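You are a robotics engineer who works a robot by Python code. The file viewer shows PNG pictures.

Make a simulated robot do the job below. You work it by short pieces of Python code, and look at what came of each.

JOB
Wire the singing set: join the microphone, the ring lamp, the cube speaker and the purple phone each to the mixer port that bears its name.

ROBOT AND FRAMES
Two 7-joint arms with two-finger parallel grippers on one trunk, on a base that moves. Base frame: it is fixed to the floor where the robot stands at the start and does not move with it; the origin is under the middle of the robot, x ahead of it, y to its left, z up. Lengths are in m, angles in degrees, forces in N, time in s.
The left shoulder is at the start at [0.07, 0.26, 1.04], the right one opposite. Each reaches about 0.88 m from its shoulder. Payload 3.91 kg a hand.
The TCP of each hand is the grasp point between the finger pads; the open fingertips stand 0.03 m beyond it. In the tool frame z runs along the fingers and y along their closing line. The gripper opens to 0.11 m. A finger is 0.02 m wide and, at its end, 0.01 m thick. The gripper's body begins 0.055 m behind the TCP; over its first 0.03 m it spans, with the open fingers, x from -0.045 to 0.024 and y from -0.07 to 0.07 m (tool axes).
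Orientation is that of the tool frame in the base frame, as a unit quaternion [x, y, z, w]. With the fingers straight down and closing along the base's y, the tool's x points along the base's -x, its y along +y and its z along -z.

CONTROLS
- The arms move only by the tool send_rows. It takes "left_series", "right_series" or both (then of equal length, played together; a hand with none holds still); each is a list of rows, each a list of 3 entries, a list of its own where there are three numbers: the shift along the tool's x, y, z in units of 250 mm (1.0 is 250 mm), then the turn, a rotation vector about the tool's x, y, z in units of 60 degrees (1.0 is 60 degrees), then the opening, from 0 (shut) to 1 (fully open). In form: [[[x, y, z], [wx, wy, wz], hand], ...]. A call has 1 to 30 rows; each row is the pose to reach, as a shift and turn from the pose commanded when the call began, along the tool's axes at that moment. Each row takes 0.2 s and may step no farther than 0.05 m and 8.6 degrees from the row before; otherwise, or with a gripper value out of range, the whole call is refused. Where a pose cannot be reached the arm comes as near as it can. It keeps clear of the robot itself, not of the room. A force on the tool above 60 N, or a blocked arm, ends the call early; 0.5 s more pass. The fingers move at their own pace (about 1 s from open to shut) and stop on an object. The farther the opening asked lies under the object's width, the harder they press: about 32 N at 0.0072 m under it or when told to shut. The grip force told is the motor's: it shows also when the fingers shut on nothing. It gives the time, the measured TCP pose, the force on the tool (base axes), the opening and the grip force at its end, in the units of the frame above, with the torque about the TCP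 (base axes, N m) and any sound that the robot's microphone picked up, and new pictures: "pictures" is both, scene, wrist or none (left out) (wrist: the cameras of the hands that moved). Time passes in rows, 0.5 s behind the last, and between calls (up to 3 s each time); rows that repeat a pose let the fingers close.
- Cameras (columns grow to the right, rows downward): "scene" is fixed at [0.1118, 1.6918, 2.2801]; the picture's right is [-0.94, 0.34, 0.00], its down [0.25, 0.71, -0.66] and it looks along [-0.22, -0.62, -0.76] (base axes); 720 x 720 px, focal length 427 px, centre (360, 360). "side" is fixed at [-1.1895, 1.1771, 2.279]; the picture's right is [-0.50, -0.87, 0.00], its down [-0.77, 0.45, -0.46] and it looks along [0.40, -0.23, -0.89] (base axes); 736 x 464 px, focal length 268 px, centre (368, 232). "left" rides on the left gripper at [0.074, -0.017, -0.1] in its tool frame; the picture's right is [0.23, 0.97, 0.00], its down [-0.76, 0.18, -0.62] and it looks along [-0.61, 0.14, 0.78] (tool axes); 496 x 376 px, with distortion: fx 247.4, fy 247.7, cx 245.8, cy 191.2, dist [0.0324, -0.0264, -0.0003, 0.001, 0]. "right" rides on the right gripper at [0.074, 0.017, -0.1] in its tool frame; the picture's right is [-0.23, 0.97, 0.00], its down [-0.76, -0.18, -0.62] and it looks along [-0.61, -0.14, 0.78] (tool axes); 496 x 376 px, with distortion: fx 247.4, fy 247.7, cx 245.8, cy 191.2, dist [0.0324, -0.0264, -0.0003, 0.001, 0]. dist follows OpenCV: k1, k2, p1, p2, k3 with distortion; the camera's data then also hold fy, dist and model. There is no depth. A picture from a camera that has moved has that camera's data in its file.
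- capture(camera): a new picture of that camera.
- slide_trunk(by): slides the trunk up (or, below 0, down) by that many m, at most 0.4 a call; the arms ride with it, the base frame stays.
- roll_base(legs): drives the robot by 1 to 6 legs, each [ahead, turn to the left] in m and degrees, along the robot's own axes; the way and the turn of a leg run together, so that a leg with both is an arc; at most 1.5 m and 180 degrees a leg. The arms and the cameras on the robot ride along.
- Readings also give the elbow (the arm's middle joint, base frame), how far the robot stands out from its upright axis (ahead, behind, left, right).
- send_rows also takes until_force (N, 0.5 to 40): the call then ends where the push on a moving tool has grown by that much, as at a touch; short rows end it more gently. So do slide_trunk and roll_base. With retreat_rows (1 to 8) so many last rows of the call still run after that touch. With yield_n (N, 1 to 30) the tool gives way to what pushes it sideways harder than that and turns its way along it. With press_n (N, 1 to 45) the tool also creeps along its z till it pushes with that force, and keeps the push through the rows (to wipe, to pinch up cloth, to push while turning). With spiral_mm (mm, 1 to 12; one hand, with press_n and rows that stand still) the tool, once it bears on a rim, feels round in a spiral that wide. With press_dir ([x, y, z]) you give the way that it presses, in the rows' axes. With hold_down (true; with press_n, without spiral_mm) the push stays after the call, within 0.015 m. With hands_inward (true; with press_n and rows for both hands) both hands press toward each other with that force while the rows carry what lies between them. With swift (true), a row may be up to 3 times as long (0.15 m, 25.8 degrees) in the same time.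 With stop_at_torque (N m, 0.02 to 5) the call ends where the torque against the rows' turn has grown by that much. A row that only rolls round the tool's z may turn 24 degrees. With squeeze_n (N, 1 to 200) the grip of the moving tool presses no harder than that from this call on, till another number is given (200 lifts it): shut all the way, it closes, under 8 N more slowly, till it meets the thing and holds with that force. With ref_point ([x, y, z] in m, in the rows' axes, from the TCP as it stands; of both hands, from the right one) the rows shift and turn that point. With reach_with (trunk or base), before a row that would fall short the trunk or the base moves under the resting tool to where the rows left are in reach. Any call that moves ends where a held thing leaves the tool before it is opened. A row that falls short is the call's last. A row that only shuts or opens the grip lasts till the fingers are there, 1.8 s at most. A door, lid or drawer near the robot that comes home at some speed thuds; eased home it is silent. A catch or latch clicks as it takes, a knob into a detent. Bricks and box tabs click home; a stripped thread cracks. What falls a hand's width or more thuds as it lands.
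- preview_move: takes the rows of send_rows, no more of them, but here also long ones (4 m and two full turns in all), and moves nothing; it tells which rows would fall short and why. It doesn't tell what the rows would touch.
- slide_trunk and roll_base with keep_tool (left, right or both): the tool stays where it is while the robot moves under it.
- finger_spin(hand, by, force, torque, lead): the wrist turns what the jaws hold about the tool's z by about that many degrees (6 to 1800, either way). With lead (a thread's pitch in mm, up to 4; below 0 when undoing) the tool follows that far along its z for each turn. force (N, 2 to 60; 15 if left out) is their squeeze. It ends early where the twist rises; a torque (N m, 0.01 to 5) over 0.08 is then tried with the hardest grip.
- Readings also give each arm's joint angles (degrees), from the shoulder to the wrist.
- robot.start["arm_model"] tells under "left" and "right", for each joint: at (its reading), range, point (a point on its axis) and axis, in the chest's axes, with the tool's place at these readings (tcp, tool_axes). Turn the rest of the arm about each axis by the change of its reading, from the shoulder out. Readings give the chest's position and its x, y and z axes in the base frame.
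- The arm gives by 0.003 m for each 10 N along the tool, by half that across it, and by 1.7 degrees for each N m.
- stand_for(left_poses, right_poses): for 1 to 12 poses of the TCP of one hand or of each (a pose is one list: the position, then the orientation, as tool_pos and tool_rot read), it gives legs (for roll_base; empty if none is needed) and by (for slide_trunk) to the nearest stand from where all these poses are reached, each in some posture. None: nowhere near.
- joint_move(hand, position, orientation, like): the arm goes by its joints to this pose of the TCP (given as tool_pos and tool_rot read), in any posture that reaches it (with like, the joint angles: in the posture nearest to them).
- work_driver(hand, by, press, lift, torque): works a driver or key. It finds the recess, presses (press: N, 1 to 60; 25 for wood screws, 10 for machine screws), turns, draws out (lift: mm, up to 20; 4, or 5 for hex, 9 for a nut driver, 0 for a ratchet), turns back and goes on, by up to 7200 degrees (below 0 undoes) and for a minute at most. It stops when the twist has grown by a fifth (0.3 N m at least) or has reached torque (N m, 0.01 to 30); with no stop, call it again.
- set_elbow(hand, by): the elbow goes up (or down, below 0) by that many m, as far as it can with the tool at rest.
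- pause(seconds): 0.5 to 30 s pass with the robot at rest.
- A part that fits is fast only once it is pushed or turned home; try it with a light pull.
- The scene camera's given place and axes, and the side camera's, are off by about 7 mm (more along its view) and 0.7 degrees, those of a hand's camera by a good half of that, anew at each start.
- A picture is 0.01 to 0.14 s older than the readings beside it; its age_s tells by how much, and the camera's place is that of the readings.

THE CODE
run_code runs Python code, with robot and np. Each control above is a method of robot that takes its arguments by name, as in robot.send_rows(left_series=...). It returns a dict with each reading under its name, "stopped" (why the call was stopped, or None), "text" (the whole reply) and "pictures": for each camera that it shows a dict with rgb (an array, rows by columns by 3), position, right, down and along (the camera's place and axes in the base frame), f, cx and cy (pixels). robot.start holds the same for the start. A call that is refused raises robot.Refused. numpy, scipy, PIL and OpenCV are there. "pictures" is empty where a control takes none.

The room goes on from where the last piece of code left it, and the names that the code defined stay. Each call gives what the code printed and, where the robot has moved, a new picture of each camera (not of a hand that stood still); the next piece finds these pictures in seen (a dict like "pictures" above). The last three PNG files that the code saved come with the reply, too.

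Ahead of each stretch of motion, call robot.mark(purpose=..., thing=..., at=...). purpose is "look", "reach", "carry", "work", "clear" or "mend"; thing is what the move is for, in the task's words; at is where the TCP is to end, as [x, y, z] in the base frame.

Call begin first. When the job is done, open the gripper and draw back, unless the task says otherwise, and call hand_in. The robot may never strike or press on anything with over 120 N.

Request:
begin()

```text
The code runs in /workdir/runs/start0.
clock: 0.0
left_tool_pos: [0.344, 0.4799, 1.0263]
left_tool_rot: [0.0, 1.0, 0.0, 0.0]
left_wrist_force: [0.6, 0.1, 0.4]
left_torque: [-0.03, 0.02, 0.01]
left_opening: 0.1099
left_grasp_force: 0.0
left_joint angles: [1.5, 136.5, 6.0, 120.3, -67.6, 42.5, 130.9]
left_elbow: [0.0918, 0.5158, 1.3171]
right_tool_pos: [0.4535, 0.0531, 1.043]
right_tool_rot: [0.0, 1.0, 0.0, 0.001]
right_wrist_force: [-0.1, -0.1, 0.4]
right_torque: [0.01, -0.02, 0.02]
right_opening: 0.11
right_grasp_force: 0.0
right_joint angles: [142.0, -9.6, -114.2, 84.5, -59.8, 54.0, -172.2]
right_elbow: [0.3065, -0.169, 1.3229]
trunk travel left (down, up): [-0.55, 0.39]
robot x, y, heading: [0.002, 0.0007, 0.3]
stands out: [0.501, 0.284, 0.6, 0.325]
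chest position: [0.0, 0.0012, 1.04]
chest axes: [[1.0, 0.0, -0.0001], [0.0, 1.0, -0.0002], [0.0001, 0.0002, 1.0]]
at 0 s; pictures: scene, right, left, side
```

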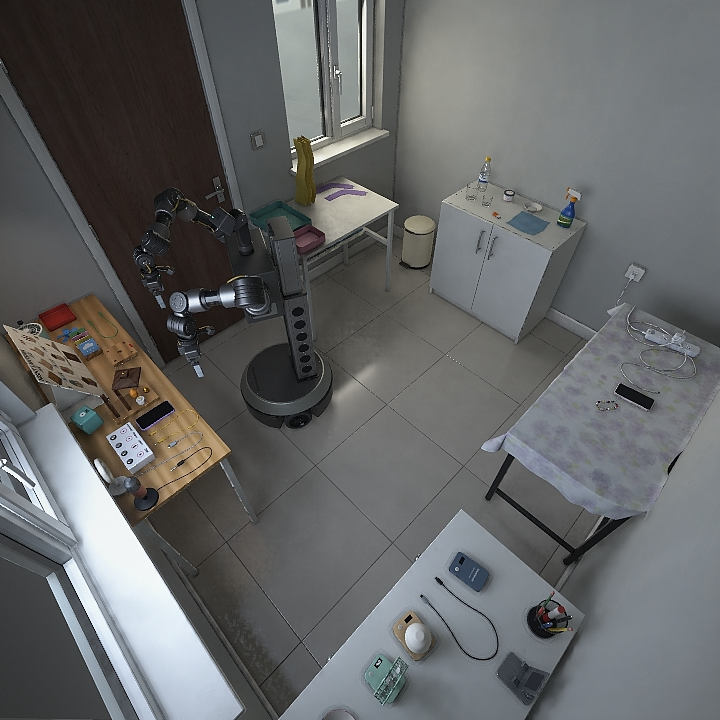

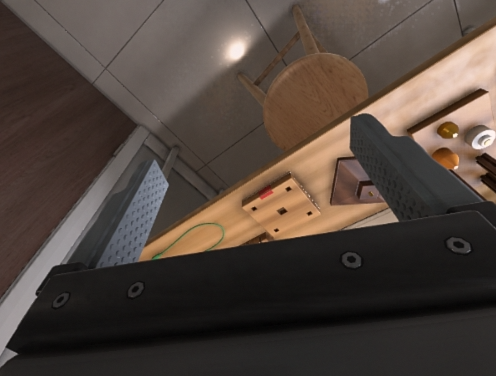

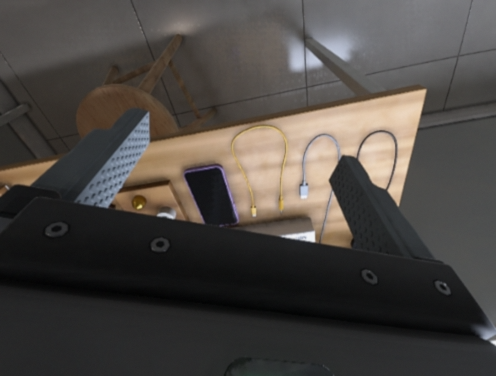

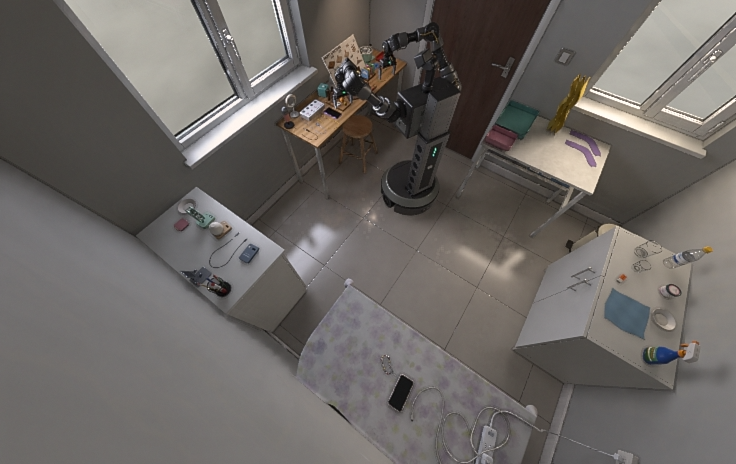

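```python
from PIL import Image
import numpy as np, cv2
print(robot.start.keys())
P=robot.start['pictures']
for k,v in P.items():
    print(k,{a:(b if a!='rgb' else b.shape) for a,b in v.items()})
def crop(img,x0,y0,x1,y1,s,name):
    im=Image.fromarray(np.asarray(img)[y0:y1,x0:x1].astype(np.uint8)).resize((int((x1-x0)*s),int((y1-y0)*s)),Image.BICUBIC)
    im.save(name)
crop(P['scene']['rgb'],50,360,250,540,5,'a.png')
crop(P['side']['rgb'],265,60,385,160,8,'b.png')
crop(P['left']['rgb'],150,90,450,260,4,'c.png')
print(robot.start['arm_model'])
```

```text
dict_keys(['stopped', 'text', 'clock', 'left_tool_pos', 'left_tool_rot', 'left_wrist_force', 'left_torque', 'left_opening', 'left_grasp_force', 'left_joint angles', 'left_elbow', 'right_tool_pos', 'right_tool_rot', 'right_wrist_force', 'right_torque', 'right_opening', 'right_grasp_force', 'right_joint angles', 'right_elbow', 'trunk travel left (down, up)', 'robot x, y, heading', 'stands out', 'chest position', 'chest axes', 'pictures', 'arm_model'])
scene {'position': array([0.1118, 1.6918, 2.2801]), 'right': array([-0.9421,  0.3353,  0.    ]), 'down': array([ 0.2532,  0.7113, -0.6557]), 'along': array([-0.2199, -0.6177, -0.755 ]), 'f': 427.4, 'cx': 360.0, 'cy': 360.0, 'age_s': 0.042, 'rgb': (720, 720, 3)}
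right {'position': array([0.3809, 0.0723, 1.1442]), 'right': array([2.270e-01, 9.739e-01, 6.000e-04]), 'down': array([ 0.7613, -0.1778,  0.6236]), 'along': array([ 0.6074, -0.1411, -0.7818]), 'f': 247.4, 'cx': 245.8, 'cy': 191.2, 'fy': 247.7, 'dist': array([ 0.0324, -0.0264, -0.0003,  0.001 ,  0.    ]), 'model': 'radial', 'age_s': 0.04, 'rgb': (376, 496, 3)}
left {'position': array([0.2711, 0.4638, 1.1256]), 'right': array([-0.2282,  0.9736, -0.002 ]), 'down': array([0.7623, 0.1799, 0.6217]), 'along': array([ 0.6056,  0.1404, -0.7833]), 'f': 247.4, 'cx': 245.8, 'cy': 191.2, 'fy': 247.7, 'dist': array([ 0.0324, -0.0264, -0.0003,  0.001 ,  0.    ]), 'model': 'radial', 'age_s': 0.037, 'rgb': (376, 496, 3)}
side {'position': array([-1.1895,  1.1771,  2.279 ]), 'right': array([-0.5013, -0.8653,  0.    ]), 'down': array([-0.7696,  0.4459, -0.4571]), 'along': array([ 0.3955, -0.2291, -0.8894]), 'f': 268.5, 'cx': 368.0, 'cy': 232.0, 'age_s': 0.042, 'rgb': (464, 736, 3)}
{'left': {'at': [1.51, 136.46, 5.96, 120.25, -67.64, 42.48, 130.95], 'range': [[-66.0, 170.0], [-23.0, 147.0], [-147.0, 147.0], [2.0, 144.0], [-84.0, 84.0], [-115.0, 115.0], [-172.0, 172.0]], 'point': [[0.0699, 0.1875, 0.0001], [0.0699, 0.2599, 0.0001], [0.0677, 0.3381, 0.0824], [0.0934, 0.5182, 0.2775], [0.3095, 0.4398, 0.2333], [0.3439, 0.4794, 0.1761], [0.3439, 0.4794, 0.1211]], 'axis': [[0.0, -1.0, -0.0002], [0.9996, 0.0, 0.0265], [0.0192, -0.6887, -0.7248], [0.122, 0.7211, -0.682], [-0.4834, -0.5569, -0.6754], [-0.7553, 0.6554, 0.0001], [-0.0001, -0.0002, 1.0]], 'slides': [False, False, False, False, False, False, False], 'tcp': [0.3439, 0.4794, -0.0139], 'tool_axes': [[-1.0, 0.0001, -0.0001], [0.0001, 1.0, 0.0002], [0.0001, 0.0002, -1.0]]}, 'right': {'at': [142.02, -9.55, -114.21, 84.52, -59.78, 54.02, -172.25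], 'range': [[-66.0, 170.0], [-23.0, 147.0], [-147.0, 147.0], [2.0, 144.0], [-84.0, 84.0], [-115.0, 115.0], [-172.0, 172.0]], 'point': [[0.0699, -0.188, 0.0], [0.0699, -0.2604, 0.0], [0.1388, -0.2416, 0.0883], [0.3066, -0.1698, 0.2827], [0.3913, 0.0441, 0.2392], [0.4534, 0.0526, 0.1937], [0.4535, 0.0526, 0.1387]], 'axis': [[0.0, -1.0, -0.0002], [0.7883, 0.0002, -0.6153], [0.6068, 0.1658, 0.7774], [-0.7608, 0.4042, 0.5077], [0.582, 0.0791, 0.8093], [-0.135, 0.9908, 0.0003], [0.0002, 0.0003, -1.0]], 'slides': [False, False, False, False, False, False, False], 'tcp': [0.4535, 0.0527, 0.0037], 'tool_axes': [[-1.0, -0.0001, -0.0002], [-0.0001, 1.0, 0.0003], [0.0002, 0.0003, -1.0]]}}
at 0 s; pictures: a.png, b.png, c.png
```

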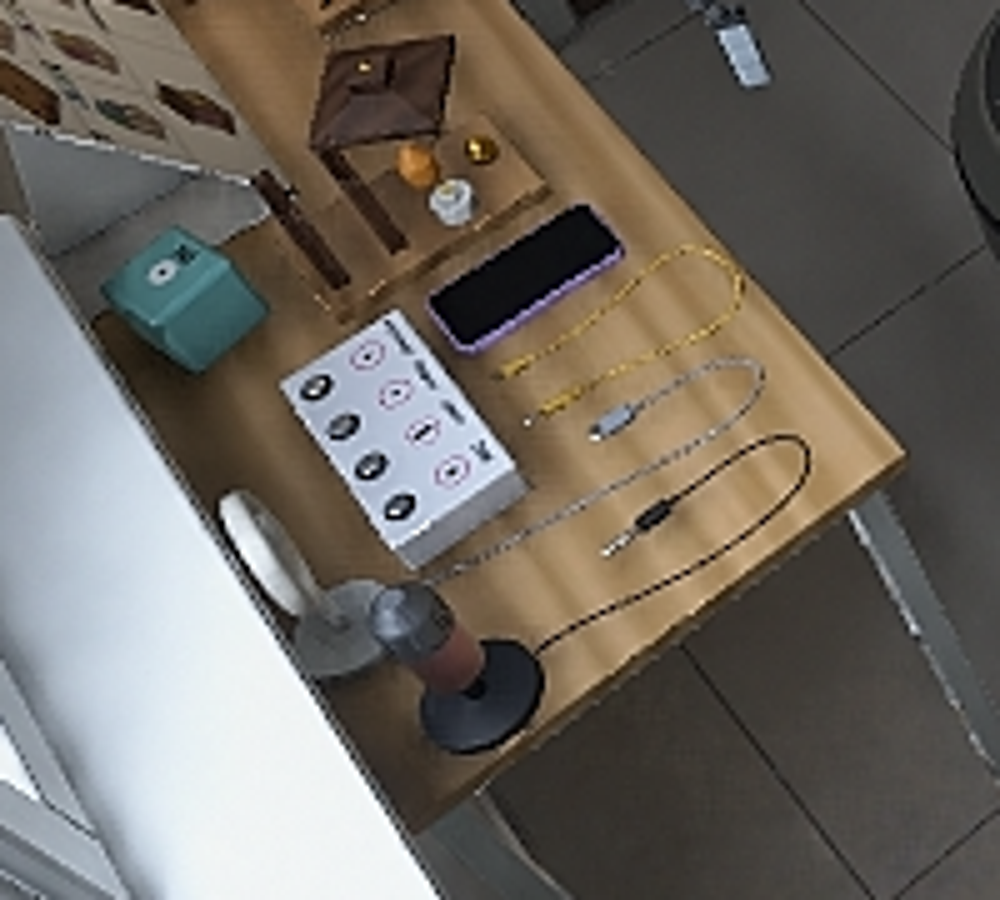

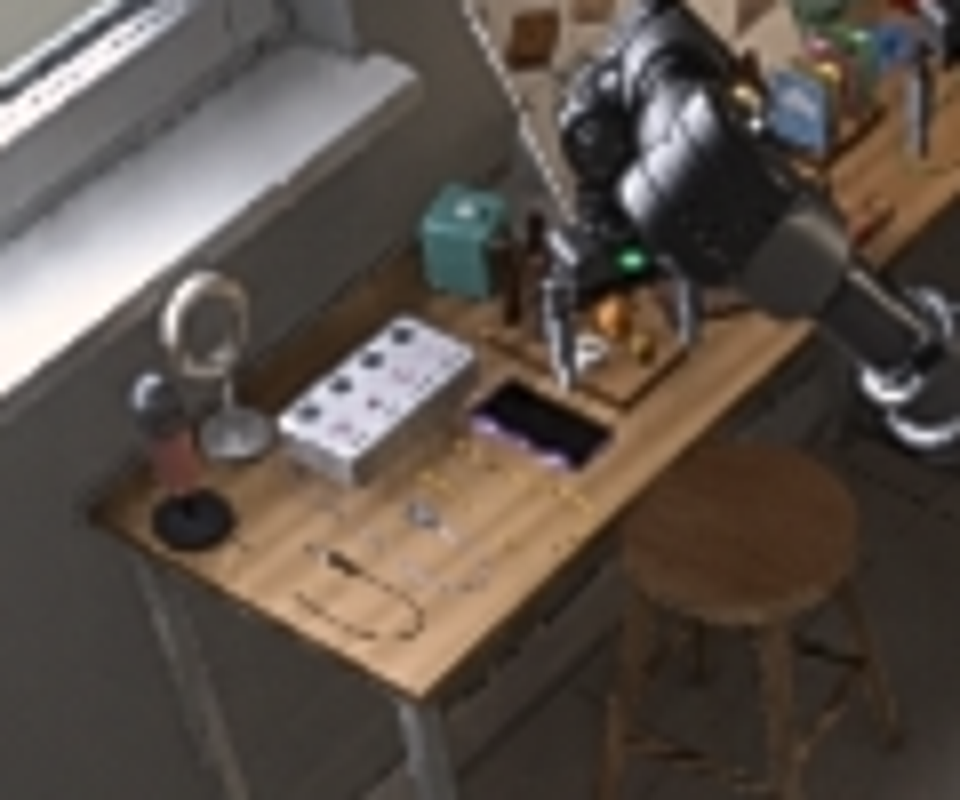

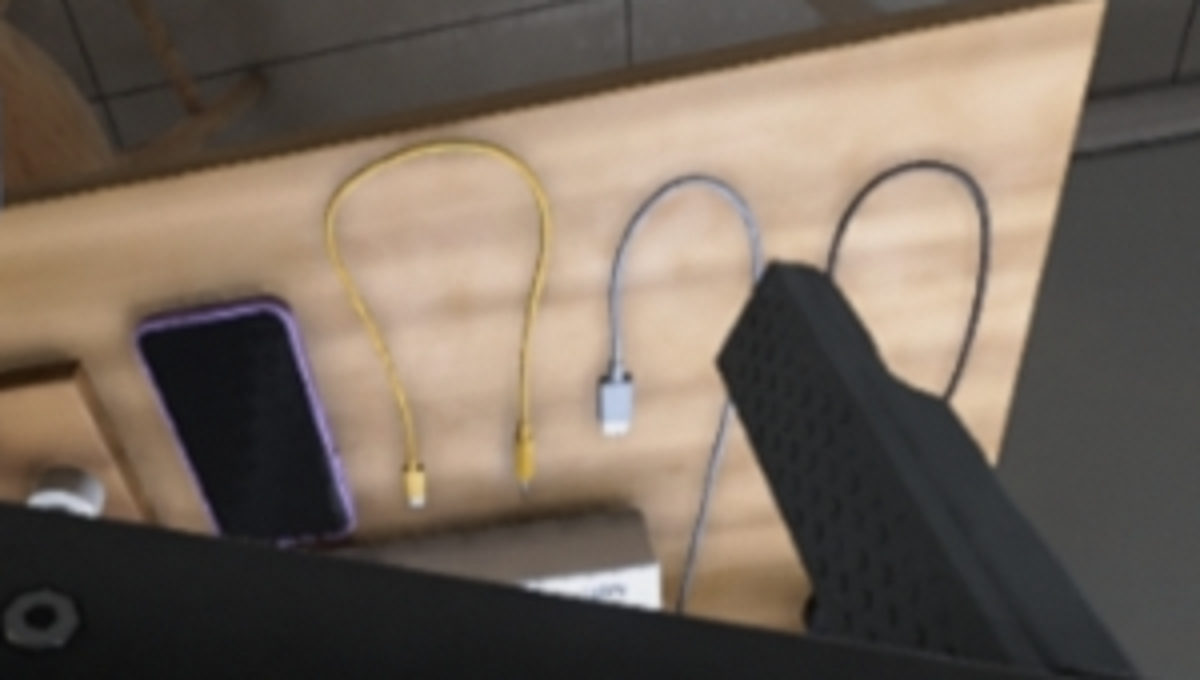

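```python
crop(P['scene']['rgb'],0,270,170,420,6,'a.png')
crop(P['scene']['rgb'],330,510,600,720,4,'b.png')
crop(P['right']['rgb'],120,130,400,280,4,'c.png')
```

```text
at 0 s; pictures: a.png, b.png, c.png
```

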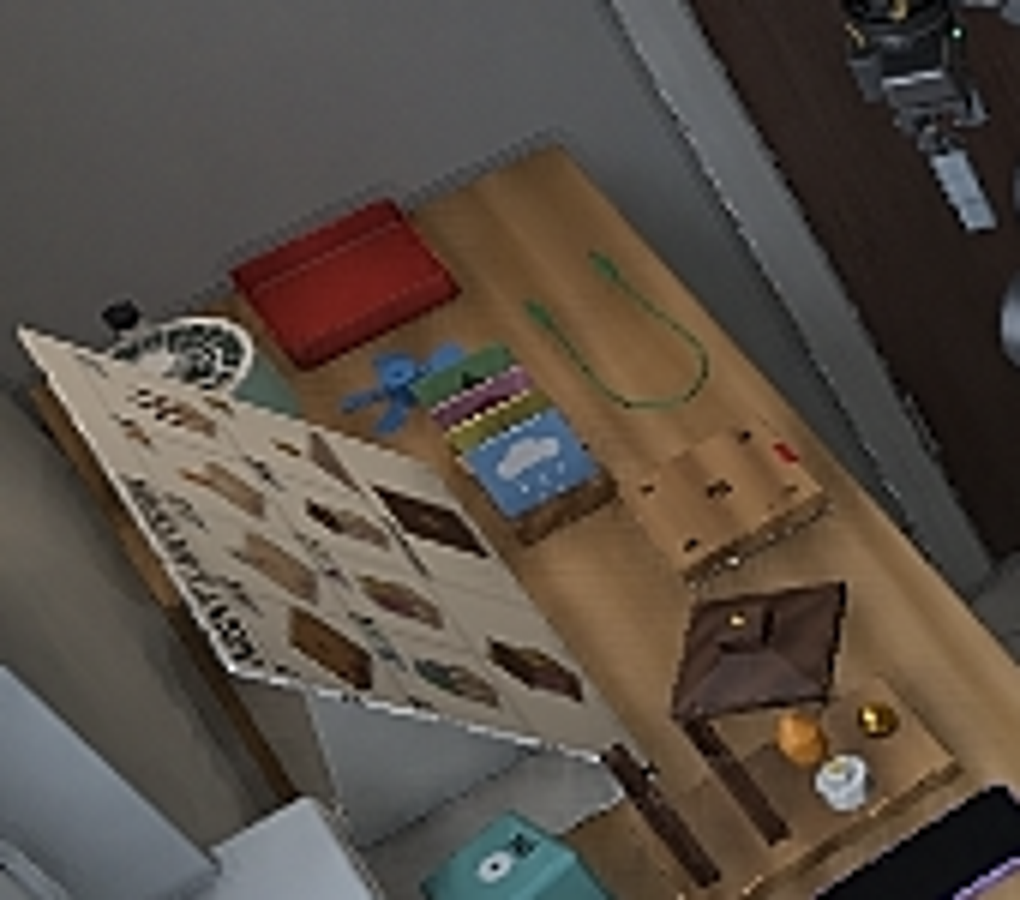

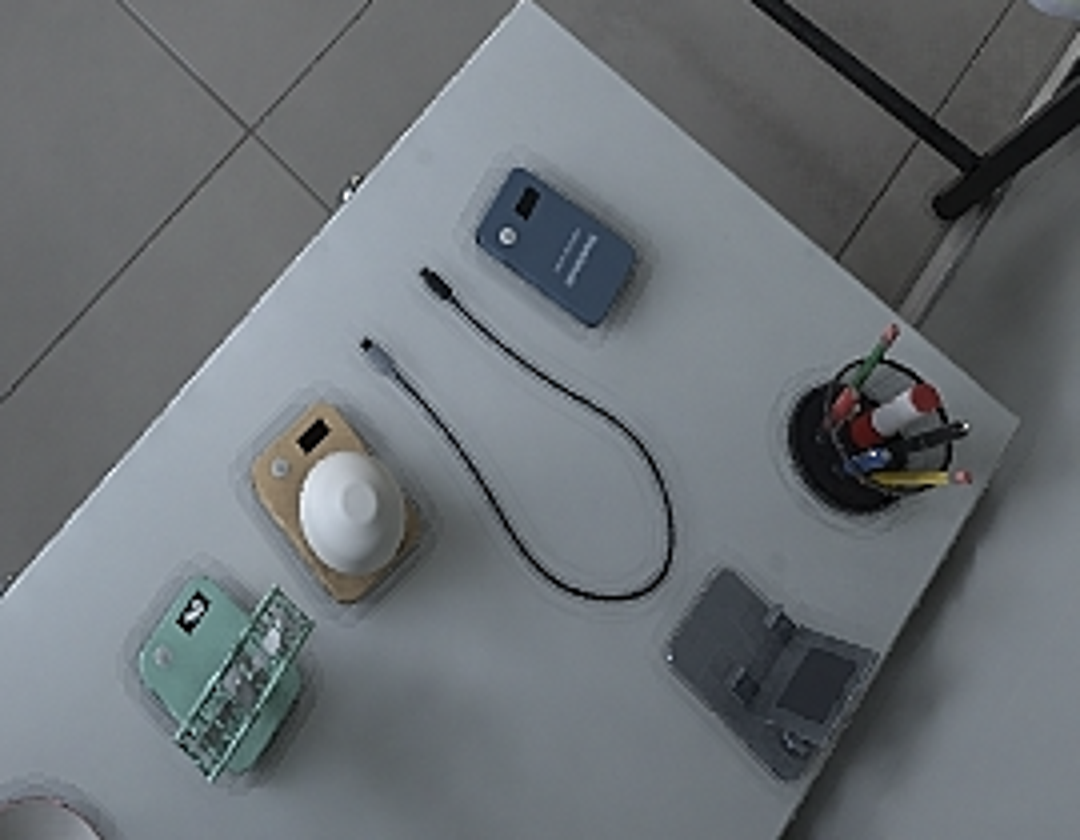

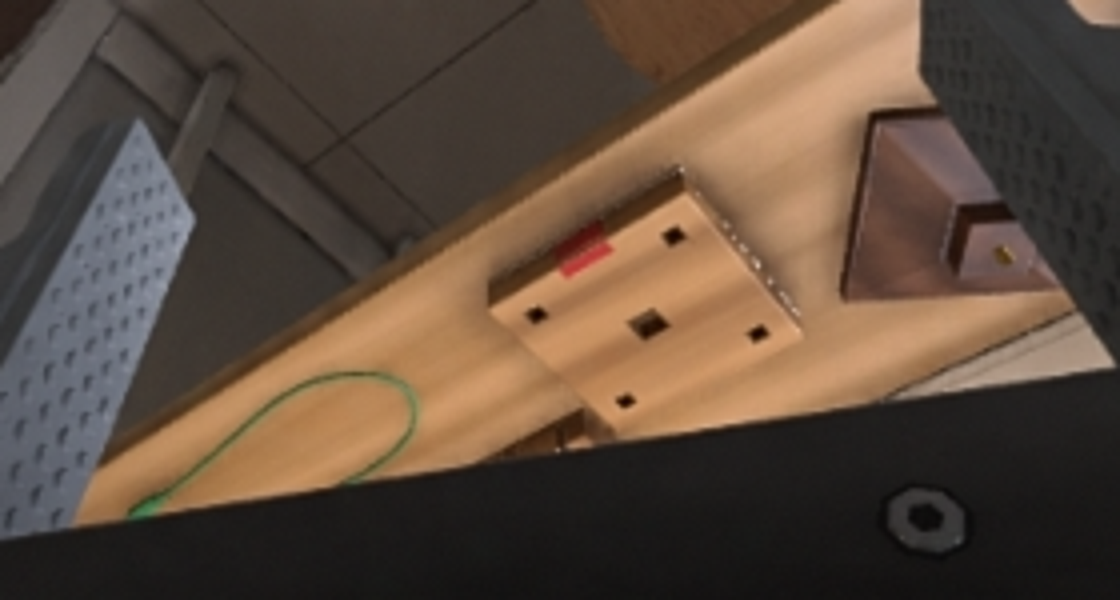

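```python
from scipy.spatial.transform import Rotation as Rot
def ray(c,u,v):
    x=(u-c['cx'])/c['f']; y=(v-c['cy'])/c.get('fy',c['f'])
    if 'dist' in c:
        K=np.array([[c['f'],0,c['cx']],[0,c['fy'],c['cy']],[0,0,1.]])
        p=cv2.undistortPoints(np.array([[[u,v]]],float),K,np.array(c['dist'],float))[0,0]; x,y=p
    d=x*np.array(c['right'])+y*np.array(c['down'])+np.array(c['along'])
    return np.array(c['position'],float),d/np.linalg.norm(d)
def proj(c,p):
    d=np.array(p,float)-np.array(c['position'])
    X=np.array([d@c['right'],d@c['down'],d@c['along']])
    x,y=X[0]/X[2],X[1]/X[2]
    if 'dist' in c:
        k1,k2,p1,p2,k3=c['dist']; r2=x*x+y*y; s=1+k1*r2+k2*r2*r2
        x,y=x*s+2*p1*x*y+p2*(r2+2*x*x), y*s+p1*(r2+2*y*y)+2*p2*x*y
    return np.array([c['cx']+c['f']*x,c['cy']+c.get('fy',c['f'])*y])
def onz(c,u,v,z):
    o,d=ray(c,u,v); return o+d*(z-o[2])/d[2]
def tri(obs):
    A=np.zeros((3,3));b=np.zeros(3)
    for c,u,v in obs:
        o,d=ray(c,u,v);M=np.eye(3)-np.outer(d,d);A+=M;b+=M@o
    p=np.linalg.solve(A,b)
    return p,[np.round(proj(c,p)-[u,v],1).tolist() for c,u,v in obs]
np.set_printoptions(precision=4,suppress=True)
S,D,L,R=P['scene'],P['side'],P['left'],P['right']
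sa=lambda x,y:(S,50+x/5,360+y/5); db=lambda x,y:(D,265+x/8,60+y/8); lc=lambda x,y:(L,150+x/4,90+y/4)
print('corner',tri([sa(905,452),db(422,688),lc(1102,8)]))
print('usbA',tri([sa(615,420),db(422,515),lc(617,400)]))
print('yel jack',tri([sa(556,403),lc(526,455)]))
print('yel C',tri([sa(514,368),lc(415,483)]))
print('mixer FL top',tri([sa(516,462),db(347,457),lc(659,564)]))
print('mixer BL',tri([sa(393,550),db(279,424)]))
print('mixer BR',tri([sa(280,383),db(404,314)]))
print('mixer FR',tri([sa(397,309),db(476,353)]))
print('speaker port',tri([sa(162,272),db(466,208)]))
print('mic top',tri([sa(400,608),db(150,385)]))
print('ring top',tri([sa(235,495),db(205,272)]))
print('ring base',tri([sa(345,627),db(235,435)]))
print('mic base',tri([sa(482,695),db(193,518)]))
print('phone',tri([sa(525,275),db(542,418),lc(245,430)]))
```

```text
corner (array([0.3159, 0.7373, 0.7627]), [[-0.5, 2.6], [1.1, -0.9], [4.2, -2.7]])
usbA (array([0.5234, 0.6365, 0.7672]), [[1.0, 2.7], [1.3, -1.0], [1.9, 1.5]])
yel jack (array([0.5634, 0.5987, 0.7733]), [[1.3, 0.4], [-1.4, 2.2]])
yel C (array([0.595 , 0.5522, 0.7711]), [[1.2, 0.5], [-1.4, 2.0]])
mixer FL top (array([0.5881, 0.6773, 0.805 ]), [[0.7, 3.3], [1.8, -0.8], [2.6, 2.6]])
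mixer BL (array([0.6717, 0.7233, 0.8088]), [[1.8, 2.5], [0.6, -1.4]])
mixer BR (array([0.7524, 0.5476, 0.815 ]), [[1.7, 2.4], [0.5, -1.4]])
mixer FR (array([0.6658, 0.5067, 0.8129]), [[1.9, 2.7], [0.6, -1.6]])
speaker port (array([0.8288, 0.4346, 0.8484]), [[1.8, 2.4], [0.5, -1.4]])
mic top (array([0.6226, 0.8461, 0.9306]), [[1.2, 1.8], [0.4, -0.9]])
ring top (array([0.7152, 0.744 , 0.9568]), [[2.1, 2.9], [0.6, -1.6]])
ring base (array([0.7153, 0.7591, 0.7808]), [[1.9, 2.8], [0.6, -1.4]])
mic base (array([0.6233, 0.8439, 0.7798]), [[1.5, 2.2], [0.5, -1.1]])
phone (array([0.5818, 0.4721, 0.7721]), [[1.5, 2.4], [1.4, -0.8], [1.6, 3.5]])
at 0 s; pictures: none, as the robot has not moved
```

```python
crop(P['side']['rgb'],260,20,420,200,6,'b.png')
sg=lambda x,y:(S,x/6,270+y/6)
rc=lambda x,y:(R,120+x/4,130+y/4)
c0=np.array([0.316,0.737,0]); 
c1=onz(*sg(555,145),0.765); c0s=onz(*sa(905,452),0.765); print(c0s,c1,np.degrees(np.arctan2(*(c1-c0s)[[0,1]]*[1,-1])))
print('left cam edge',onz(*lc(1102,8),.765),onz(*lc(10,215),.765),'right cam edge',onz(*rc(840,10),.765),onz(*rc(110,465),.765))
TH=np.radians(25.0)
U=np.array([np.cos(TH),np.sin(TH),0]);V=np.array([-np.sin(TH),np.cos(TH),0]);Z=np.array([0,0,1.])
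def dk(p): p=np.array(p)-c0; return np.round([p@U,p@V,p[2]],4)
def kd(u,v,z): return c0+u*U+v*V+z*Z
for n,a in dict(g1=sg(603,265),g2=sg(538,315),gloop=sg(680,397)).items(): print(n,onz(*a,.768),dk(onz(*a,.768)))
print('gloop R',dk(onz(*rc(400,385),.768)),dk(onz(*rc(148,508),.768)))
print('far corner',dk(c1),'back',dk(onz(*sg(30,390),.765)),dk(onz(*sa(415,830),.765)))
st=tri([db(742,530),(R,316,100),(L,125,130)]);print('stool',st,dk(st[0]))
for n,o in dict(post1=[sa(262,175),db(535,215)],post1b=[sa(345,285),db(512,320)],sill=[sa(5,215),db(415,70)],spk=[sa(162,272),db(466,208)],ring=[sa(235,495),db(205,272)],mic=[sa(400,608),db(150,385)]).items():
    t=tri(o);print(n,dk(t[0]),t[1])
t=tri([(S,243,710),(D,185,160)]);print('sill2',dk(t[0]),t[1])
```

```text
[0.3119 0.7281 0.765 ] [ 0.878  -0.4792  0.765 ] 25.124334057118677
left cam edge [0.3202 0.7324 0.765 ] [0.4896 0.3599 0.765 ] right cam edge [0.5871 0.1663 0.765 ] [ 0.7848 -0.2608  0.765 ]
g1 [ 0.8294 -0.2904  0.768 ] [ 0.0311 -1.1482  0.768 ]
g2 [ 0.8788 -0.2424  0.768 ] [ 0.0961 -1.1255  0.768 ]
gloop [ 0.7636 -0.0991  0.768 ] [ 0.0524 -0.9469  0.768 ]
gloop R [ 0.0564 -0.9199  0.768 ] [ 0.0418 -1.1137  0.768 ]
far corner [-0.0046 -1.3398  0.765 ] back [ 0.4302 -1.3347  0.765 ] [0.4042 0.0049 0.765 ]
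stool (array([0.65  , 0.2086, 0.4584]), [[1.5, -0.4], [0.6, 0.7], [4.9, 1.4]]) [ 0.0794 -0.6201  0.4584]
post1 [ 0.2398 -0.4916  0.881 ] [[2.1, 2.9], [0.6, -1.8]]
post1b [ 0.2397 -0.4334  0.7913] [[1.3, 1.9], [0.4, -1.1]]
sill [ 0.3899 -0.5021  0.9684] [[1.9, 2.5], [0.4, -1.5]]
spk [ 0.337  -0.4908  0.8484] [[1.8, 2.4], [0.5, -1.4]]
ring [ 0.3648 -0.1623  0.9568] [[2.1, 2.9], [0.6, -1.6]]
mic [ 0.324  -0.0307  0.9306] [[1.2, 1.8], [0.4, -0.9]]
sill2 [0.3818 0.7405 1.0289] [[0.2, 0.3], [0.1, -0.1]]
at 0 s; pictures: b.png
```

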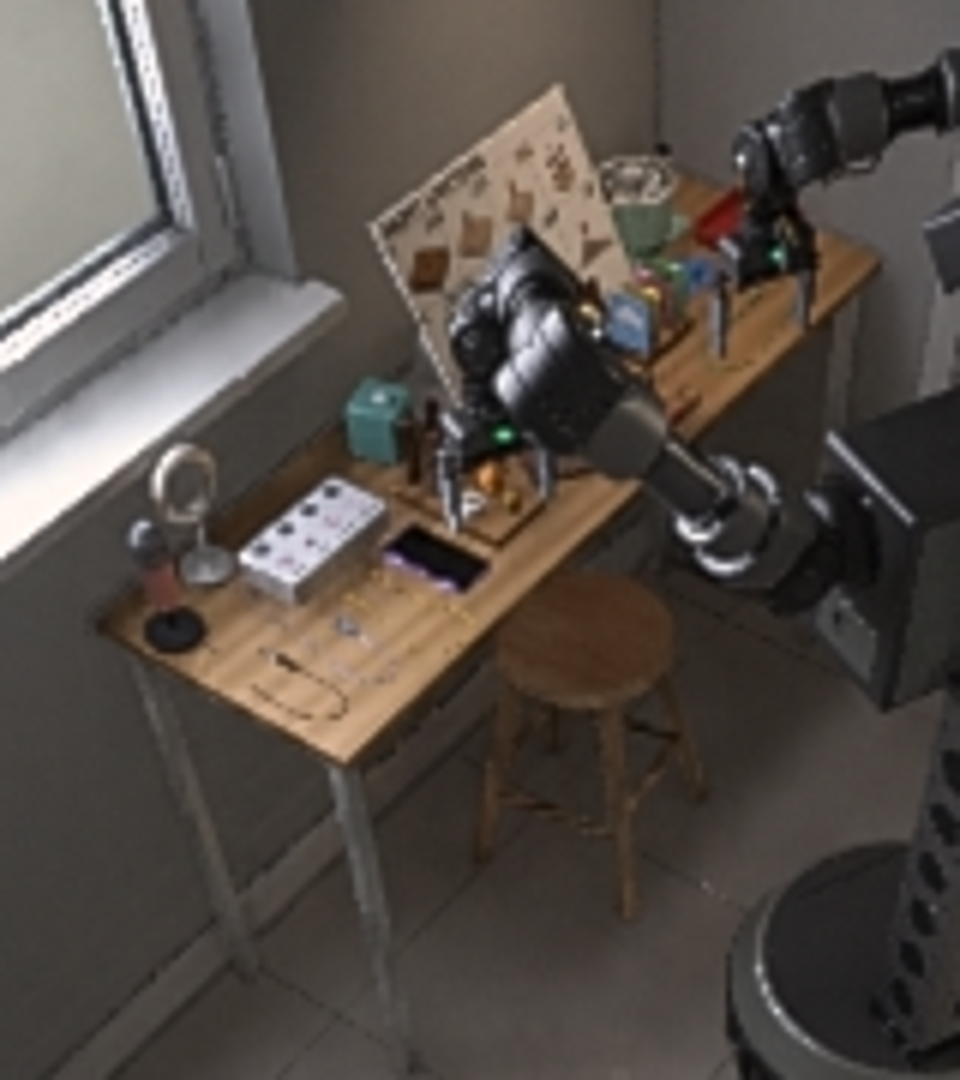

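```python
from scipy.optimize import least_squares
AM=robot.start['arm_model']
def fk(hand,q,full=False):
    m=AM[hand]; Rm=np.eye(3); t=np.zeros(3); pts=[]; axs=[]
    for i in range(7):
        a=np.array(m['axis'][i]);a=a/np.linalg.norm(a); p=np.array(m['point'][i])
        pts.append(Rm@p+t); axs.append(Rm@a)
        th=np.radians(q[i]-m['at'][i]); K=np.array([[0,-a[2],a[1]],[a[2],0,-a[0]],[-a[1],a[0],0]])
        Ri=np.eye(3)+np.sin(th)*K+(1-np.cos(th))*K@K
        t=Rm@(p-Ri@p)+t; Rm=Rm@Ri
    pos=Rm@np.array(m['tcp'])+t; Rt=Rm@np.array(m['tool_axes']).T
    return (pos,Rt,np.array(pts),np.array(axs)) if full else (pos,Rt)
def Rz(d): return Rot.from_euler('z',d,degrees=True).as_matrix()
def ik(hand,pos,Rt,stand,q0,iters=60,pull=0.05):
    # stand=(x,y,heading,chest z)
    Rb=Rz(stand[2]); p=Rb.T@(np.array(pos)-[stand[0],stand[1],stand[3]]); Rg=Rb.T@Rt
    rg=np.array(AM[hand]['range']); mid=rg.mean(1); half=(rg[:,1]-rg[:,0])/2; q=np.array(q0,float)
    for it in range(iters):
        pp,RR,pts,axs=fk(hand,q,True)
        e=np.r_[p-pp,0.3*Rot.from_matrix(Rg@RR.T).as_rotvec()]
        J=np.vstack([np.cross(axs,pp-pts).T,0.3*axs.T])
        Jp=J.T@np.linalg.inv(J@J.T+1e-4*np.eye(6))
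        x=(q-mid)/half; g=-(x**5)*(pull if it<iters-8 else 0)*3
        dq=Jp@e+(np.eye(7)-Jp@J)@g
        dq*=min(1,0.35/(np.abs(dq).max()+1e-9))
        q=np.clip(q+np.degrees(dq),rg[:,0],rg[:,1])
    pp,RR=fk(hand,q)
    err=np.linalg.norm(p-pp)+0.3*np.linalg.norm(Rot.from_matrix(Rg@RR.T).as_rotvec())
    return q,err,np.min(np.minimum(q-rg[:,0],rg[:,1]-q))
def axes(zdir,xdir):
    z=np.array(zdir,float);z/=np.linalg.norm(z);x=np.array(xdir,float);x-=z*(x@z);x/=np.linalg.norm(x)
    return np.c_[x,np.cross(z,x),z]
def hd(a): a=np.radians(a); return np.cos(a)*U+np.sin(a)*V   # horizontal dir, desk angle
def Rgrasp(a,th):  # plug points along desk angle a
    t=np.radians(th); return axes(hd(a)*np.cos(t)-Z*np.sin(t),hd(a)*np.sin(t)+Z*np.cos(t))
def Rins(a,th):  # plug down, fingers point along desk angle a
    t=np.radians(th); return axes(hd(a)*np.sin(t)-Z*np.cos(t),-hd(a)*np.cos(t)-Z*np.sin(t))
rng=np.random.default_rng(0)
def best(hand,pos,Rt,stand,n=8):
    rg=np.array(AM[hand]['range']);out=[]
    for k in range(n):
        q0=rg.mean(1)+(rg[:,1]-rg[:,0])*rng.uniform(-.35,.35,7)
        q,e,m=ik(hand,pos,Rt,stand,q0,40)
        if e<0.003: out.append((m,q))
    out.sort(key=lambda a:-a[0]); return out
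def stand_d(u,v,h,z): p=kd(u,v,0); return (p[0],p[1],25+h,z)
import time;t0=time.time()
st=stand_d(-0.38,-0.25,0,1.15)
tests={'gMic':(kd(.13,-.1,.79),Rgrasp(0,38)),'gUSB':(kd(.12,-.176,.79),Rgrasp(0,38))}
for a in (90,45,0,-45,-90): tests['ins%d'%a]=(kd(.255,-.23,.85)-0.015*hd(a),Rins(a,38))
for hand in('left','right'):
    for n,(p,Rt) in tests.items():
        o=best(hand,p,Rt,st)
        print(hand,n,[(round(m),np.round(q).astype(int).tolist()) for m,q in o[:2]])
print(time.time()-t0)
```

```text
left gMic [(23, [44, 32, -70, 121, -51, -87, -56]), (22, [53, 35, -90, 122, -14, -86, -76])]
left gUSB [(20, [42, 21, -72, 116, -42, -95, -65]), (5, [2, -18, -35, 115, 71, -51, 127])]
left ins90 []
left ins45 [(2, [50, -12, -43, 69, -32, -113, 113]), (1, [57, -8, -73, 68, 38, -114, 66])]
left ins0 [(18, [39, -5, -29, 90, -53, -95, 81]), (17, [39, -6, -27, 89, -58, -96, 85])]
left ins-45 [(31, [75, 21, -83, 90, -53, -25, 100]), (29, [73, 21, -80, 90, -55, -26, 98])]
left ins-90 [(38, [86, 16, -101, 67, -46, 24, 58]), (32, [83, 16, -95, 65, -52, 21, 54])]
right gMic []
right gUSB [(18, [53, 1, -96, 98, 8, -97, -92]), (16, [46, -2, -77, 96, -44, -99, -59])]
right ins90 [(29, [81, 11, -90, 60, -55, 18, 52]), (26, [80, 11, -87, 59, -58, 16, 50])]
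right ins45 [(22, [66, 14, -67, 85, -62, -34, 93]), (20, [64, 13, -63, 84, -64, -36, 91])]
right ins0 [(19, [42, -4, -52, 88, 12, -94, 40]), (19, [43, -4, -56, 87, 30, -94, 26])]
right ins-45 [(5, [53, -16, -50, 61, -22, -110, 110]), (5, [57, -15, -71, 59, 36, -110, 67])]
right ins-90 []
2.9524142742156982
at 0 s; pictures: none, as the robot has not moved
```

```python
def ik2(hand,pos,Rt,stand,q0,iters=50):
    Rb=Rz(stand[2]); p=Rb.T@(np.array(pos)-[stand[0],stand[1],stand[3]]); Rg=Rb.T@Rt
    rg=np.array(AM[hand]['range']).copy(); rs=rg.copy(); rs[5]=[-95,95]; mid=rs.mean(1); half=(rs[:,1]-rs[:,0])/2; q=np.array(q0,float)
    for it in range(iters):
        pp,RR,pts,axs=fk(hand,q,True)
        e=np.r_[p-pp,0.3*Rot.from_matrix(Rg@RR.T).as_rotvec()]
        J=np.vstack([np.cross(axs,pp-pts).T,0.3*axs.T])
        Jp=J.T@np.linalg.inv(J@J.T+1e-5*np.eye(6))
        x=(q-mid)/half; g=-(x**3)*(0.25 if it<iters-6 else 0)
        dq=Jp@e+(np.eye(7)-Jp@J)@g
        dq*=min(1,0.35/(np.abs(dq).max()+1e-9))
        q=np.clip(q+np.degrees(dq),rg[:,0],rg[:,1])
    pp,RR=fk(hand,q)
    err=np.linalg.norm(p-pp)+0.3*np.linalg.norm(Rot.from_matrix(Rg@RR.T).as_rotvec())
    return q,err,np.min(np.minimum(q-rs[:,0],rs[:,1]-q))
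seeds=[[60,20,-80,90,-40,-20,60],[45,25,-60,100,-40,-60,-60],[20,30,0,100,0,0,0],[10,60,40,100,0,40,100],[10,60,40,100,0,40,-100]]
def best2(hand,pos,Rt,stand,sd=seeds):
    o=[(m,q) for q,e,m in (ik2(hand,pos,Rt,stand,s,35) for s in sd) if e<0.003]
    o.sort(key=lambda a:-a[0]); return o
tests={'gMic':(kd(.13,-.1,.79),Rgrasp(0,38)),'gUSB':(kd(.12,-.176,.79),Rgrasp(0,38))}
for a in (90,45,0,-45,-90): tests['i%d'%a]=(kd(.255,-.23,.85)-0.015*hd(a),Rins(a,38))
t0=time.time()
for u in (-.38,-.48):
  for z in (0.9,1.04):
    for v,h in((-.25,0),(-.4,0)):
      st=stand_d(u,v,h,z)
      for hand in('left','right'):
        print(u,v,h,z,hand,{n:(lambda o:round(o[0][0]) if o else None)(best2(hand,p,Rt,st)) for n,(p,Rt) in tests.items()})
print(time.time()-t0)
```

```text
-0.38 -0.25 0 0.9 left {'gMic': 5, 'gUSB': 9, 'i90': None, 'i45': None, 'i0': None, 'i-45': 19, 'i-90': 24}
-0.38 -0.25 0 0.9 right {'gMic': None, 'gUSB': 1, 'i90': 25, 'i45': 18, 'i0': None, 'i-45': None, 'i-90': None}
-0.38 -0.4 0 0.9 left {'gMic': 2, 'gUSB': None, 'i90': None, 'i45': 8, 'i0': 3, 'i-45': 18, 'i-90': 20}
-0.38 -0.4 0 0.9 right {'gMic': None, 'gUSB': None, 'i90': 10, 'i45': 13, 'i0': None, 'i-45': None, 'i-90': None}
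-0.38 -0.25 0 1.04 left {'gMic': 3, 'gUSB': 2, 'i90': None, 'i45': None, 'i0': -14, 'i-45': 22, 'i-90': 26}
-0.38 -0.25 0 1.04 right {'gMic': -11, 'gUSB': -15, 'i90': 27, 'i45': 21, 'i0': 0, 'i-45': None, 'i-90': None}
-0.38 -0.4 0 1.04 left {'gMic': 7, 'gUSB': 2, 'i90': None, 'i45': 8, 'i0': 3, 'i-45': 24, 'i-90': 23}
-0.38 -0.4 0 1.04 right {'gMic': None, 'gUSB': None, 'i90': 12, 'i45': 15, 'i0': None, 'i-45': None, 'i-90': None}
-0.48 -0.25 0 0.9 left {'gMic': 11, 'gUSB': 11, 'i90': None, 'i45': -5, 'i0': 0, 'i-45': 17, 'i-90': 11}
-0.48 -0.25 0 0.9 right {'gMic': -7, 'gUSB': 8, 'i90': 8, 'i45': 17, 'i0': -8, 'i-45': None, 'i-90': None}
-0.48 -0.4 0 0.9 left {'gMic': 14, 'gUSB': 11, 'i90': None, 'i45': 0, 'i0': 6, 'i-45': 18, 'i-90': 8}
-0.48 -0.4 0 0.9 right {'gMic': None, 'gUSB': None, 'i90': None, 'i45': None, 'i0': None, 'i-45': None, 'i-90': None}
-0.48 -0.25 0 1.04 left {'gMic': 12, 'gUSB': 9, 'i90': None, 'i45': -6, 'i0': 6, 'i-45': 22, 'i-90': 17}
-0.48 -0.25 0 1.04 right {'gMic': 7, 'gUSB': 5, 'i90': 13, 'i45': 22, 'i0': 8, 'i-45': None, 'i-90': None}
-0.48 -0.4 0 1.04 left {'gMic': 28, 'gUSB': 17, 'i90': None, 'i45': 7, 'i0': 9, 'i-45': 24, 'i-90': 15}
-0.48 -0.4 0 1.04 right {'gMic': None, 'gUSB': None, 'i90': None, 'i45': 1, 'i0': None, 'i-45': None, 'i-90': None}
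9.92868447303772
at 0 s; pictures: none, as the robot has not moved
```

```python
for n,a,z in (('micplug',sa(655,513),.77),('mictip',sa(603,553),.77),('usb',sa(615,420),.77),('yj',sa(556,403),.77),('yc',sa(514,368),.77),('p1',sa(452,470),.81),('p2',sa(423,432),.81),('p3',sa(395,394),.81),('p4',sa(367,355),.81)):
    print(n,dk(onz(*a,z)))
th=40
tests={'gMic':(kd(.12,-.09,.79),Rgrasp(0,th)),'gUSB':(kd(.12,-.176,.79),Rgrasp(0,th)),'gY':(kd(.14,-.23,.79),Rgrasp(0,th)),
 'iL':(kd(.255,-.24,.85)-0.012*hd(-90),Rins(-90,th)),'iM':(kd(.255,-.19,.85)-0.012*hd(-55),Rins(-55,th)),'iP':(kd(.255,-.29,.85)-0.012*hd(-35),Rins(-35,th))}
t0=time.time();res=[]
for u in (-.42,-.48):
  for z in (1.04,1.12):
    for v in (-.35,-.45,-.53):
     for h in (-25,-10,5):
      st=stand_d(u,v,h,z)
      r={n:(lambda o:round(o[0][0]) if o else -50)(best2('left',p,Rt,st,seeds[:2])) for n,(p,Rt) in tests.items()}
      res.append((min(r.values()),u,v,h,z,r))
res.sort(key=lambda a:-a[0])
for r in res[:16]:print(r)
print(time.time()-t0)
```

```text
micplug [ 0.1608 -0.0941  0.77  ]
mictip [ 0.206  -0.0917  0.77  ]
usb [ 0.1423 -0.1903  0.77  ]
yj [ 0.1684 -0.2377  0.77  ]
yc [ 0.177  -0.2918  0.77  ]
p1 [ 0.2546 -0.2081  0.81  ]
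p2 [ 0.2555 -0.2549  0.81  ]
p3 [ 0.2558 -0.3025  0.81  ]
p4 [ 0.2558 -0.3522  0.81  ]
(26, -0.42, -0.45, 5, 1.12, {'gMic': 27, 'gUSB': 26, 'gY': 28, 'iL': 32, 'iM': 29, 'iP': 27})
(24, -0.48, -0.45, -10, 1.12, {'gMic': 27, 'gUSB': 24, 'gY': 28, 'iL': 31, 'iM': 29, 'iP': 28})
(19, -0.42, -0.53, 5, 1.12, {'gMic': 33, 'gUSB': 27, 'gY': 29, 'iL': 19, 'iM': 28, 'iP': 28})
(18, -0.42, -0.53, 5, 1.04, {'gMic': 27, 'gUSB': 21, 'gY': 23, 'iL': 18, 'iM': 24, 'iP': 24})
(18, -0.48, -0.53, -25, 1.12, {'gMic': 28, 'gUSB': 19, 'gY': 19, 'iL': 18, 'iM': 34, 'iP': 37})
(18, -0.48, -0.53, -10, 1.12, {'gMic': 33, 'gUSB': 27, 'gY': 28, 'iL': 18, 'iM': 28, 'iP': 30})
(17, -0.42, -0.53, -10, 1.12, {'gMic': 24, 'gUSB': 17, 'gY': 18, 'iL': 21, 'iM': 30, 'iP': 30})
(15, -0.42, -0.45, 5, 1.04, {'gMic': 21, 'gUSB': 17, 'gY': 15, 'iL': 31, 'iM': 26, 'iP': 23})
(15, -0.48, -0.45, -25, 1.12, {'gMic': 20, 'gUSB': 15, 'gY': 17, 'iL': 20, 'iM': 35, 'iP': 32})
(14, -0.48, -0.53, -10, 1.04, {'gMic': 27, 'gUSB': 20, 'gY': 22, 'iL': 14, 'iM': 22, 'iP': 24})
(13, -0.42, -0.45, -10, 1.12, {'gMic': 17, 'gUSB': 14, 'gY': 13, 'iL': 24, 'iM': 30, 'iP': 27})
(13, -0.48, -0.45, -10, 1.04, {'gMic': 21, 'gUSB': 17, 'gY': 13, 'iL': 27, 'iM': 24, 'iP': 23})
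(12, -0.48, -0.35, -10, 1.12, {'gMic': 24, 'gUSB': 14, 'gY': 12, 'iL': 28, 'iM': 29, 'iP': 26})
(11, -0.42, -0.35, 5, 1.12, {'gMic': 26, 'gUSB': 13, 'gY': 11, 'iL': 32, 'iM': 29, 'iP': 25})
(10, -0.42, -0.35, 5, 1.04, {'gMic': 16, 'gUSB': 10, 'gY': 10, 'iL': 29, 'iM': 26, 'iP': 21})
(10, -0.42, -0.53, -25, 1.12, {'gMic': 21, 'gUSB': 11, 'gY': 10, 'iL': 17, 'iM': 49, 'iP': 30})
7.948345422744751
at 0 s; pictures: none, as the robot has not moved
```

```python
tR={'gG1':(kd(.035,-1.125,.79),Rgrasp(-90,th)),'gG2':(kd(.1,-1.105,.79),Rgrasp(-90,th)),
 'iL90':(kd(.255,-.25,.85)-0.012*hd(90),Rins(90,th)),'iS45':(kd(.255,-.35,.85)-0.012*hd(45),Rins(45,th)),'iS20':(kd(.255,-.35,.85)-0.012*hd(20),Rins(20,th)),
 'K0':(kd(.337,-.49,.89)-0.012*hd(0),Rins(0,th)),'K30':(kd(.337,-.49,.89)-0.012*hd(30),Rins(30,th)),'K-30':(kd(.337,-.49,.89)-0.012*hd(-30),Rins(-30,th)),
 'hold':(kd(.15,-.36,.81),Rins(90,30))}
for s in ((-.42,-.45,5,1.12),(-.48,-.45,-10,1.12),(-.42,-.42,0,1.12),(-.42,-.53,5,1.12),(-.42,-.7,5,1.12),(-.42,-.7,-20,1.12),(-.42,-.35,10,1.12)):
    st=stand_d(*s)
    print(s,'R',{n:(lambda o:round(o[0][0]) if o else -50)(best2('right',p,Rt,st)) for n,(p,Rt) in tR.items()})
    print(s,'L',{n:(lambda o:round(o[0][0]) if o else -50)(best2('left',p,Rt,st)) for n,(p,Rt) in tR.items()})
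st=stand_d(-.42,-.45,5,1.12);print(st)
for n,(p,Rt) in tests.items():
    o=best2('left',p,Rt,st); q=o[0][1]; pts=fk('left',q,True)[2]; print(n,np.round(q),[dk(Rz(st[2])@pts[i]+[st[0],st[1],st[3]]) for i in(3,4,5)])
```

```text
(-0.42, -0.45, 5, 1.12) R {'gG1': 20, 'gG2': 19, 'iL90': 8, 'iS45': 25, 'iS20': 16, 'K0': 10, 'K30': 22, 'K-30': 1, 'hold': 25}
(-0.42, -0.45, 5, 1.12) L {'gG1': -50, 'gG2': -50, 'iL90': -19, 'iS45': 2, 'iS20': 2, 'K0': 5, 'K30': -50, 'K-30': 13, 'hold': -50}
(-0.48, -0.45, -10, 1.12) R {'gG1': 10, 'gG2': 21, 'iL90': -50, 'iS45': -50, 'iS20': -50, 'K0': -50, 'K30': -50, 'K-30': -50, 'hold': -50}
(-0.48, -0.45, -10, 1.12) L {'gG1': -50, 'gG2': -50, 'iL90': 8, 'iS45': 5, 'iS20': 3, 'K0': 24, 'K30': 8, 'K-30': 28, 'hold': 1}
(-0.42, -0.42, 0, 1.12) R {'gG1': 20, 'gG2': 19, 'iL90': 3, 'iS45': 26, 'iS20': 19, 'K0': 17, 'K30': 24, 'K-30': 3, 'hold': 25}
(-0.42, -0.42, 0, 1.12) L {'gG1': -50, 'gG2': -50, 'iL90': -50, 'iS45': 3, 'iS20': -6, 'K0': 9, 'K30': -50, 'K-30': 17, 'hold': -50}
(-0.42, -0.53, 5, 1.12) R {'gG1': 9, 'gG2': 8, 'iL90': -50, 'iS45': 18, 'iS20': 12, 'K0': 20, 'K30': 23, 'K-30': 5, 'hold': 20}
(-0.42, -0.53, 5, 1.12) L {'gG1': -50, 'gG2': -50, 'iL90': -50, 'iS45': 8, 'iS20': 2, 'K0': 17, 'K30': 6, 'K-30': 25, 'hold': 2}
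(-0.42, -0.7, 5, 1.12) R {'gG1': -50, 'gG2': -50, 'iL90': -50, 'iS45': -50, 'iS20': -50, 'K0': -50, 'K30': -50, 'K-30': -50, 'hold': -50}
(-0.42, -0.7, 5, 1.12) L {'gG1': -50, 'gG2': -50, 'iL90': 9, 'iS45': 6, 'iS20': 8, 'K0': 18, 'K30': 14, 'K-30': 26, 'hold': 4}
(-0.42, -0.7, -20, 1.12) R {'gG1': -50, 'gG2': -50, 'iL90': -50, 'iS45': -50, 'iS20': -50, 'K0': -50, 'K30': -50, 'K-30': -50, 'hold': -50}
(-0.42, -0.7, -20, 1.12) L {'gG1': 13, 'gG2': 15, 'iL90': 19, 'iS45': 4, 'iS20': 6, 'K0': 12, 'K30': 6, 'K-30': 26, 'hold': 3}
(-0.42, -0.35, 10, 1.12) R {'gG1': 41, 'gG2': 40, 'iL90': 29, 'iS45': 26, 'iS20': 13, 'K0': 9, 'K30': 24, 'K-30': 5, 'hold': 26}
(-0.42, -0.35, 10, 1.12) L {'gG1': -50, 'gG2': -50, 'iL90': -50, 'iS45': -50, 'iS20': 5, 'K0': -50, 'K30': -50, 'K-30': -50, 'hold': -50}
(np.float64(0.12552894722792182), np.float64(0.15166182590241373), 30, 1.12)
gMic [ 35.  53. -48. 116. -37. -55. -85.] [array([-0.2408,  0.1168,  0.9312]), array([-0.0566, -0.027 ,  0.9452]), array([-0.0256, -0.09  ,  0.9121])]
gUSB [ 39.  41. -51. 118. -48. -67. -75.] [array([-0.1905,  0.0634,  0.8983]), array([-0.0367, -0.1067,  0.9452]), array([-0.0256, -0.176 ,  0.9121])]
gY [ 63.  35. -83. 114. -53. -67. -47.] [array([-0.0974,  0.0341,  0.9777]), array([ 0.0026, -0.1774,  0.9686]), array([-0.0056, -0.23  ,  0.9121])]
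iL [  91.   16. -115.   40.  -50.   54.   37.] [array([-0.0089, -0.0773,  1.1122]), array([ 0.2167, -0.1151,  1.0624]), array([ 0.255 , -0.1059,  0.9955])]
iM [ 78.  36. -79.  71. -55.   8.  64.] [array([-0.073 ,  0.0397,  1.059 ]), array([ 0.1442, -0.0477,  1.0574]), array([ 0.1781, -0.0801,  0.9956])]
iP [ 73.  27. -71.  84. -57. -23.  91.] [array([-0.0501, -0.0093,  1.0248]), array([ 0.125 , -0.1624,  1.0508]), array([ 0.1452, -0.213 ,  0.9956])]
at 0 s; pictures: none, as the robot has not moved
```

```python
st=stand_d(-.42,-.42,5,1.12)
for px in((627,912),(482,858),(700,795)):
    p=onz(D,260+px[0]/6,20+px[1]/6,0.0);print('stool foot',p,np.linalg.norm(p[:2]-st[:2]))
LAST=dict(robot.start); SHOTS=[]
def upd(r,show=True):
    global LAST
    LAST={**LAST,**{k:v for k,v in r.items() if k!='pictures'}}
    if show:
        print('t',r.get('clock'),'stopped',r.get('stopped'))
        for h in('left','right'):
            if h+'_tool_pos' in r: print(' ',h,'desk',dk(r[h+'_tool_pos']),'F',r.get(h+'_wrist_force'),'op',r.get(h+'_opening'),'gf',r.get(h+'_grasp_force'),'q',r.get(h+'_joint angles'))
    return r
ang=np.degrees(np.arctan2(st[1],st[0])); dist=np.hypot(st[0],st[1]); print(ang,dist)
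robot.mark(purpose='reach',thing="the mixer and the microphone's plug",at=kd(.09,-.17,.91).tolist())
r=upd(robot.roll_base(legs=[[0,float(ang)],[float(dist),0],[0,float(30-ang)]]));print(r['text'])
r=upd(robot.slide_trunk(by=0.08));print(r['text'])
```

```text
stool foot [0.4722 0.2581 0.    ] 0.36797248710867403
stool foot [0.7145 0.4257 0.    ] 0.6503419724551401
stool foot [0.6456 0.0012 0.    ] 0.5615906545629803
57.74913277942169 0.21147792822978345
t 5.7 stopped None
  left desk [-0.1248  0.0932  1.026 ] F [-0.2, 0.7, -0.2] op 0.1099 gf 0.0 q [1.5, 136.4, 5.9, 120.2, -67.7, 42.5, 130.8]
  right desk [ 0.0272 -0.3205  1.0436] F [1.1, 0.3, -0.1] op 0.11 gf 0.1 q [142.0, -9.6, -114.3, 84.5, -59.7, 54.1, -172.3]
clock: 5.7
left_tool_pos: [0.1635, 0.7687, 1.026]
left_tool_rot: [-0.263, 0.965, -0.001, 0.0]
left_wrist_force: [-0.2, 0.7, -0.2]
left_torque: [-0.01, -0.02, 0.0]
left_opening: 0.1099
left_grasp_force: 0.0
left_joint angles: [1.5, 136.4, 5.9, 120.2, -67.7, 42.5, 130.8]
left_elbow: [-0.0708, 0.6753, 1.3151]
right_tool_pos: [0.4761, 0.458, 1.0436]
right_tool_rot: [-0.263, 0.965, -0.001, 0.0]
right_wrist_force: [1.1, 0.3, -0.1]
right_torque: [-0.02, 0.01, -0.04]
right_opening: 0.11
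right_grasp_force: 0.1
right_joint angles: [142.0, -9.6, -114.3, 84.5, -59.7, 54.1, -172.3]
right_elbow: [0.4633, 0.1882, 1.3241]
trunk travel left (down, up): [-0.55, 0.39]
robot x, y, heading: [0.1163, 0.1807, 30.5]
stands out: [0.501, 0.284, 0.601, 0.325]
chest position: [0.1113, 0.1805, 1.0399]
chest axes: [[0.8615, 0.5078, 0.0003], [-0.5078, 0.8615, -0.0008], [-0.0006, 0.0005, 1.0]]
t 7.3 stopped None
  left desk [-0.1241  0.0935  1.1049] F [1.0, 0.3, -0.8] op 0.1099 gf 0.0 q [1.6, 136.6, 5.9, 119.9, -67.8, 42.8, 130.5]
  right desk [ 0.0274 -0.3214  1.1215] F [0.6, -0.9, -0.5] op 0.11 gf 0.0 q [142.2, -9.7, -114.3, 84.2, -59.9, 54.4, -172.5]
clock: 7.3
left_tool_pos: [0.164, 0.7693, 1.1049]
left_tool_rot: [-0.264, 0.965, -0.001, -0.001]
left_wrist_force: [1.0, 0.3, -0.8]
left_torque: [-0.02, 0.01, 0.02]
left_opening: 0.1099
left_grasp_force: 0.0
left_joint angles: [1.6, 136.6, 5.9, 119.9, -67.8, 42.8, 130.5]
left_elbow: [-0.0712, 0.6721, 1.3943]
right_tool_pos: [0.4767, 0.4573, 1.1215]
right_tool_rot: [-0.264, 0.965, -0.001, -0.001]
right_wrist_force: [0.6, -0.9, -0.5]
right_torque: [0.03, 0.01, -0.02]
right_opening: 0.11
right_grasp_force: 0.0
right_joint angles: [142.2, -9.7, -114.3, 84.2, -59.9, 54.4, -172.5]
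right_elbow: [0.4614, 0.1881, 1.3993]
trunk travel left (down, up): [-0.63, 0.31]
robot x, y, heading: [0.1163, 0.1807, 30.6]
stands out: [0.502, 0.284, 0.6, 0.325]
chest position: [0.1126, 0.1807, 1.1175]
chest axes: [[0.8611, 0.5084, -0.0006], [-0.5084, 0.8611, -0.0006], [0.0002, 0.0008, 1.0]]
at 7 s; pictures: scene, right, left, side
```

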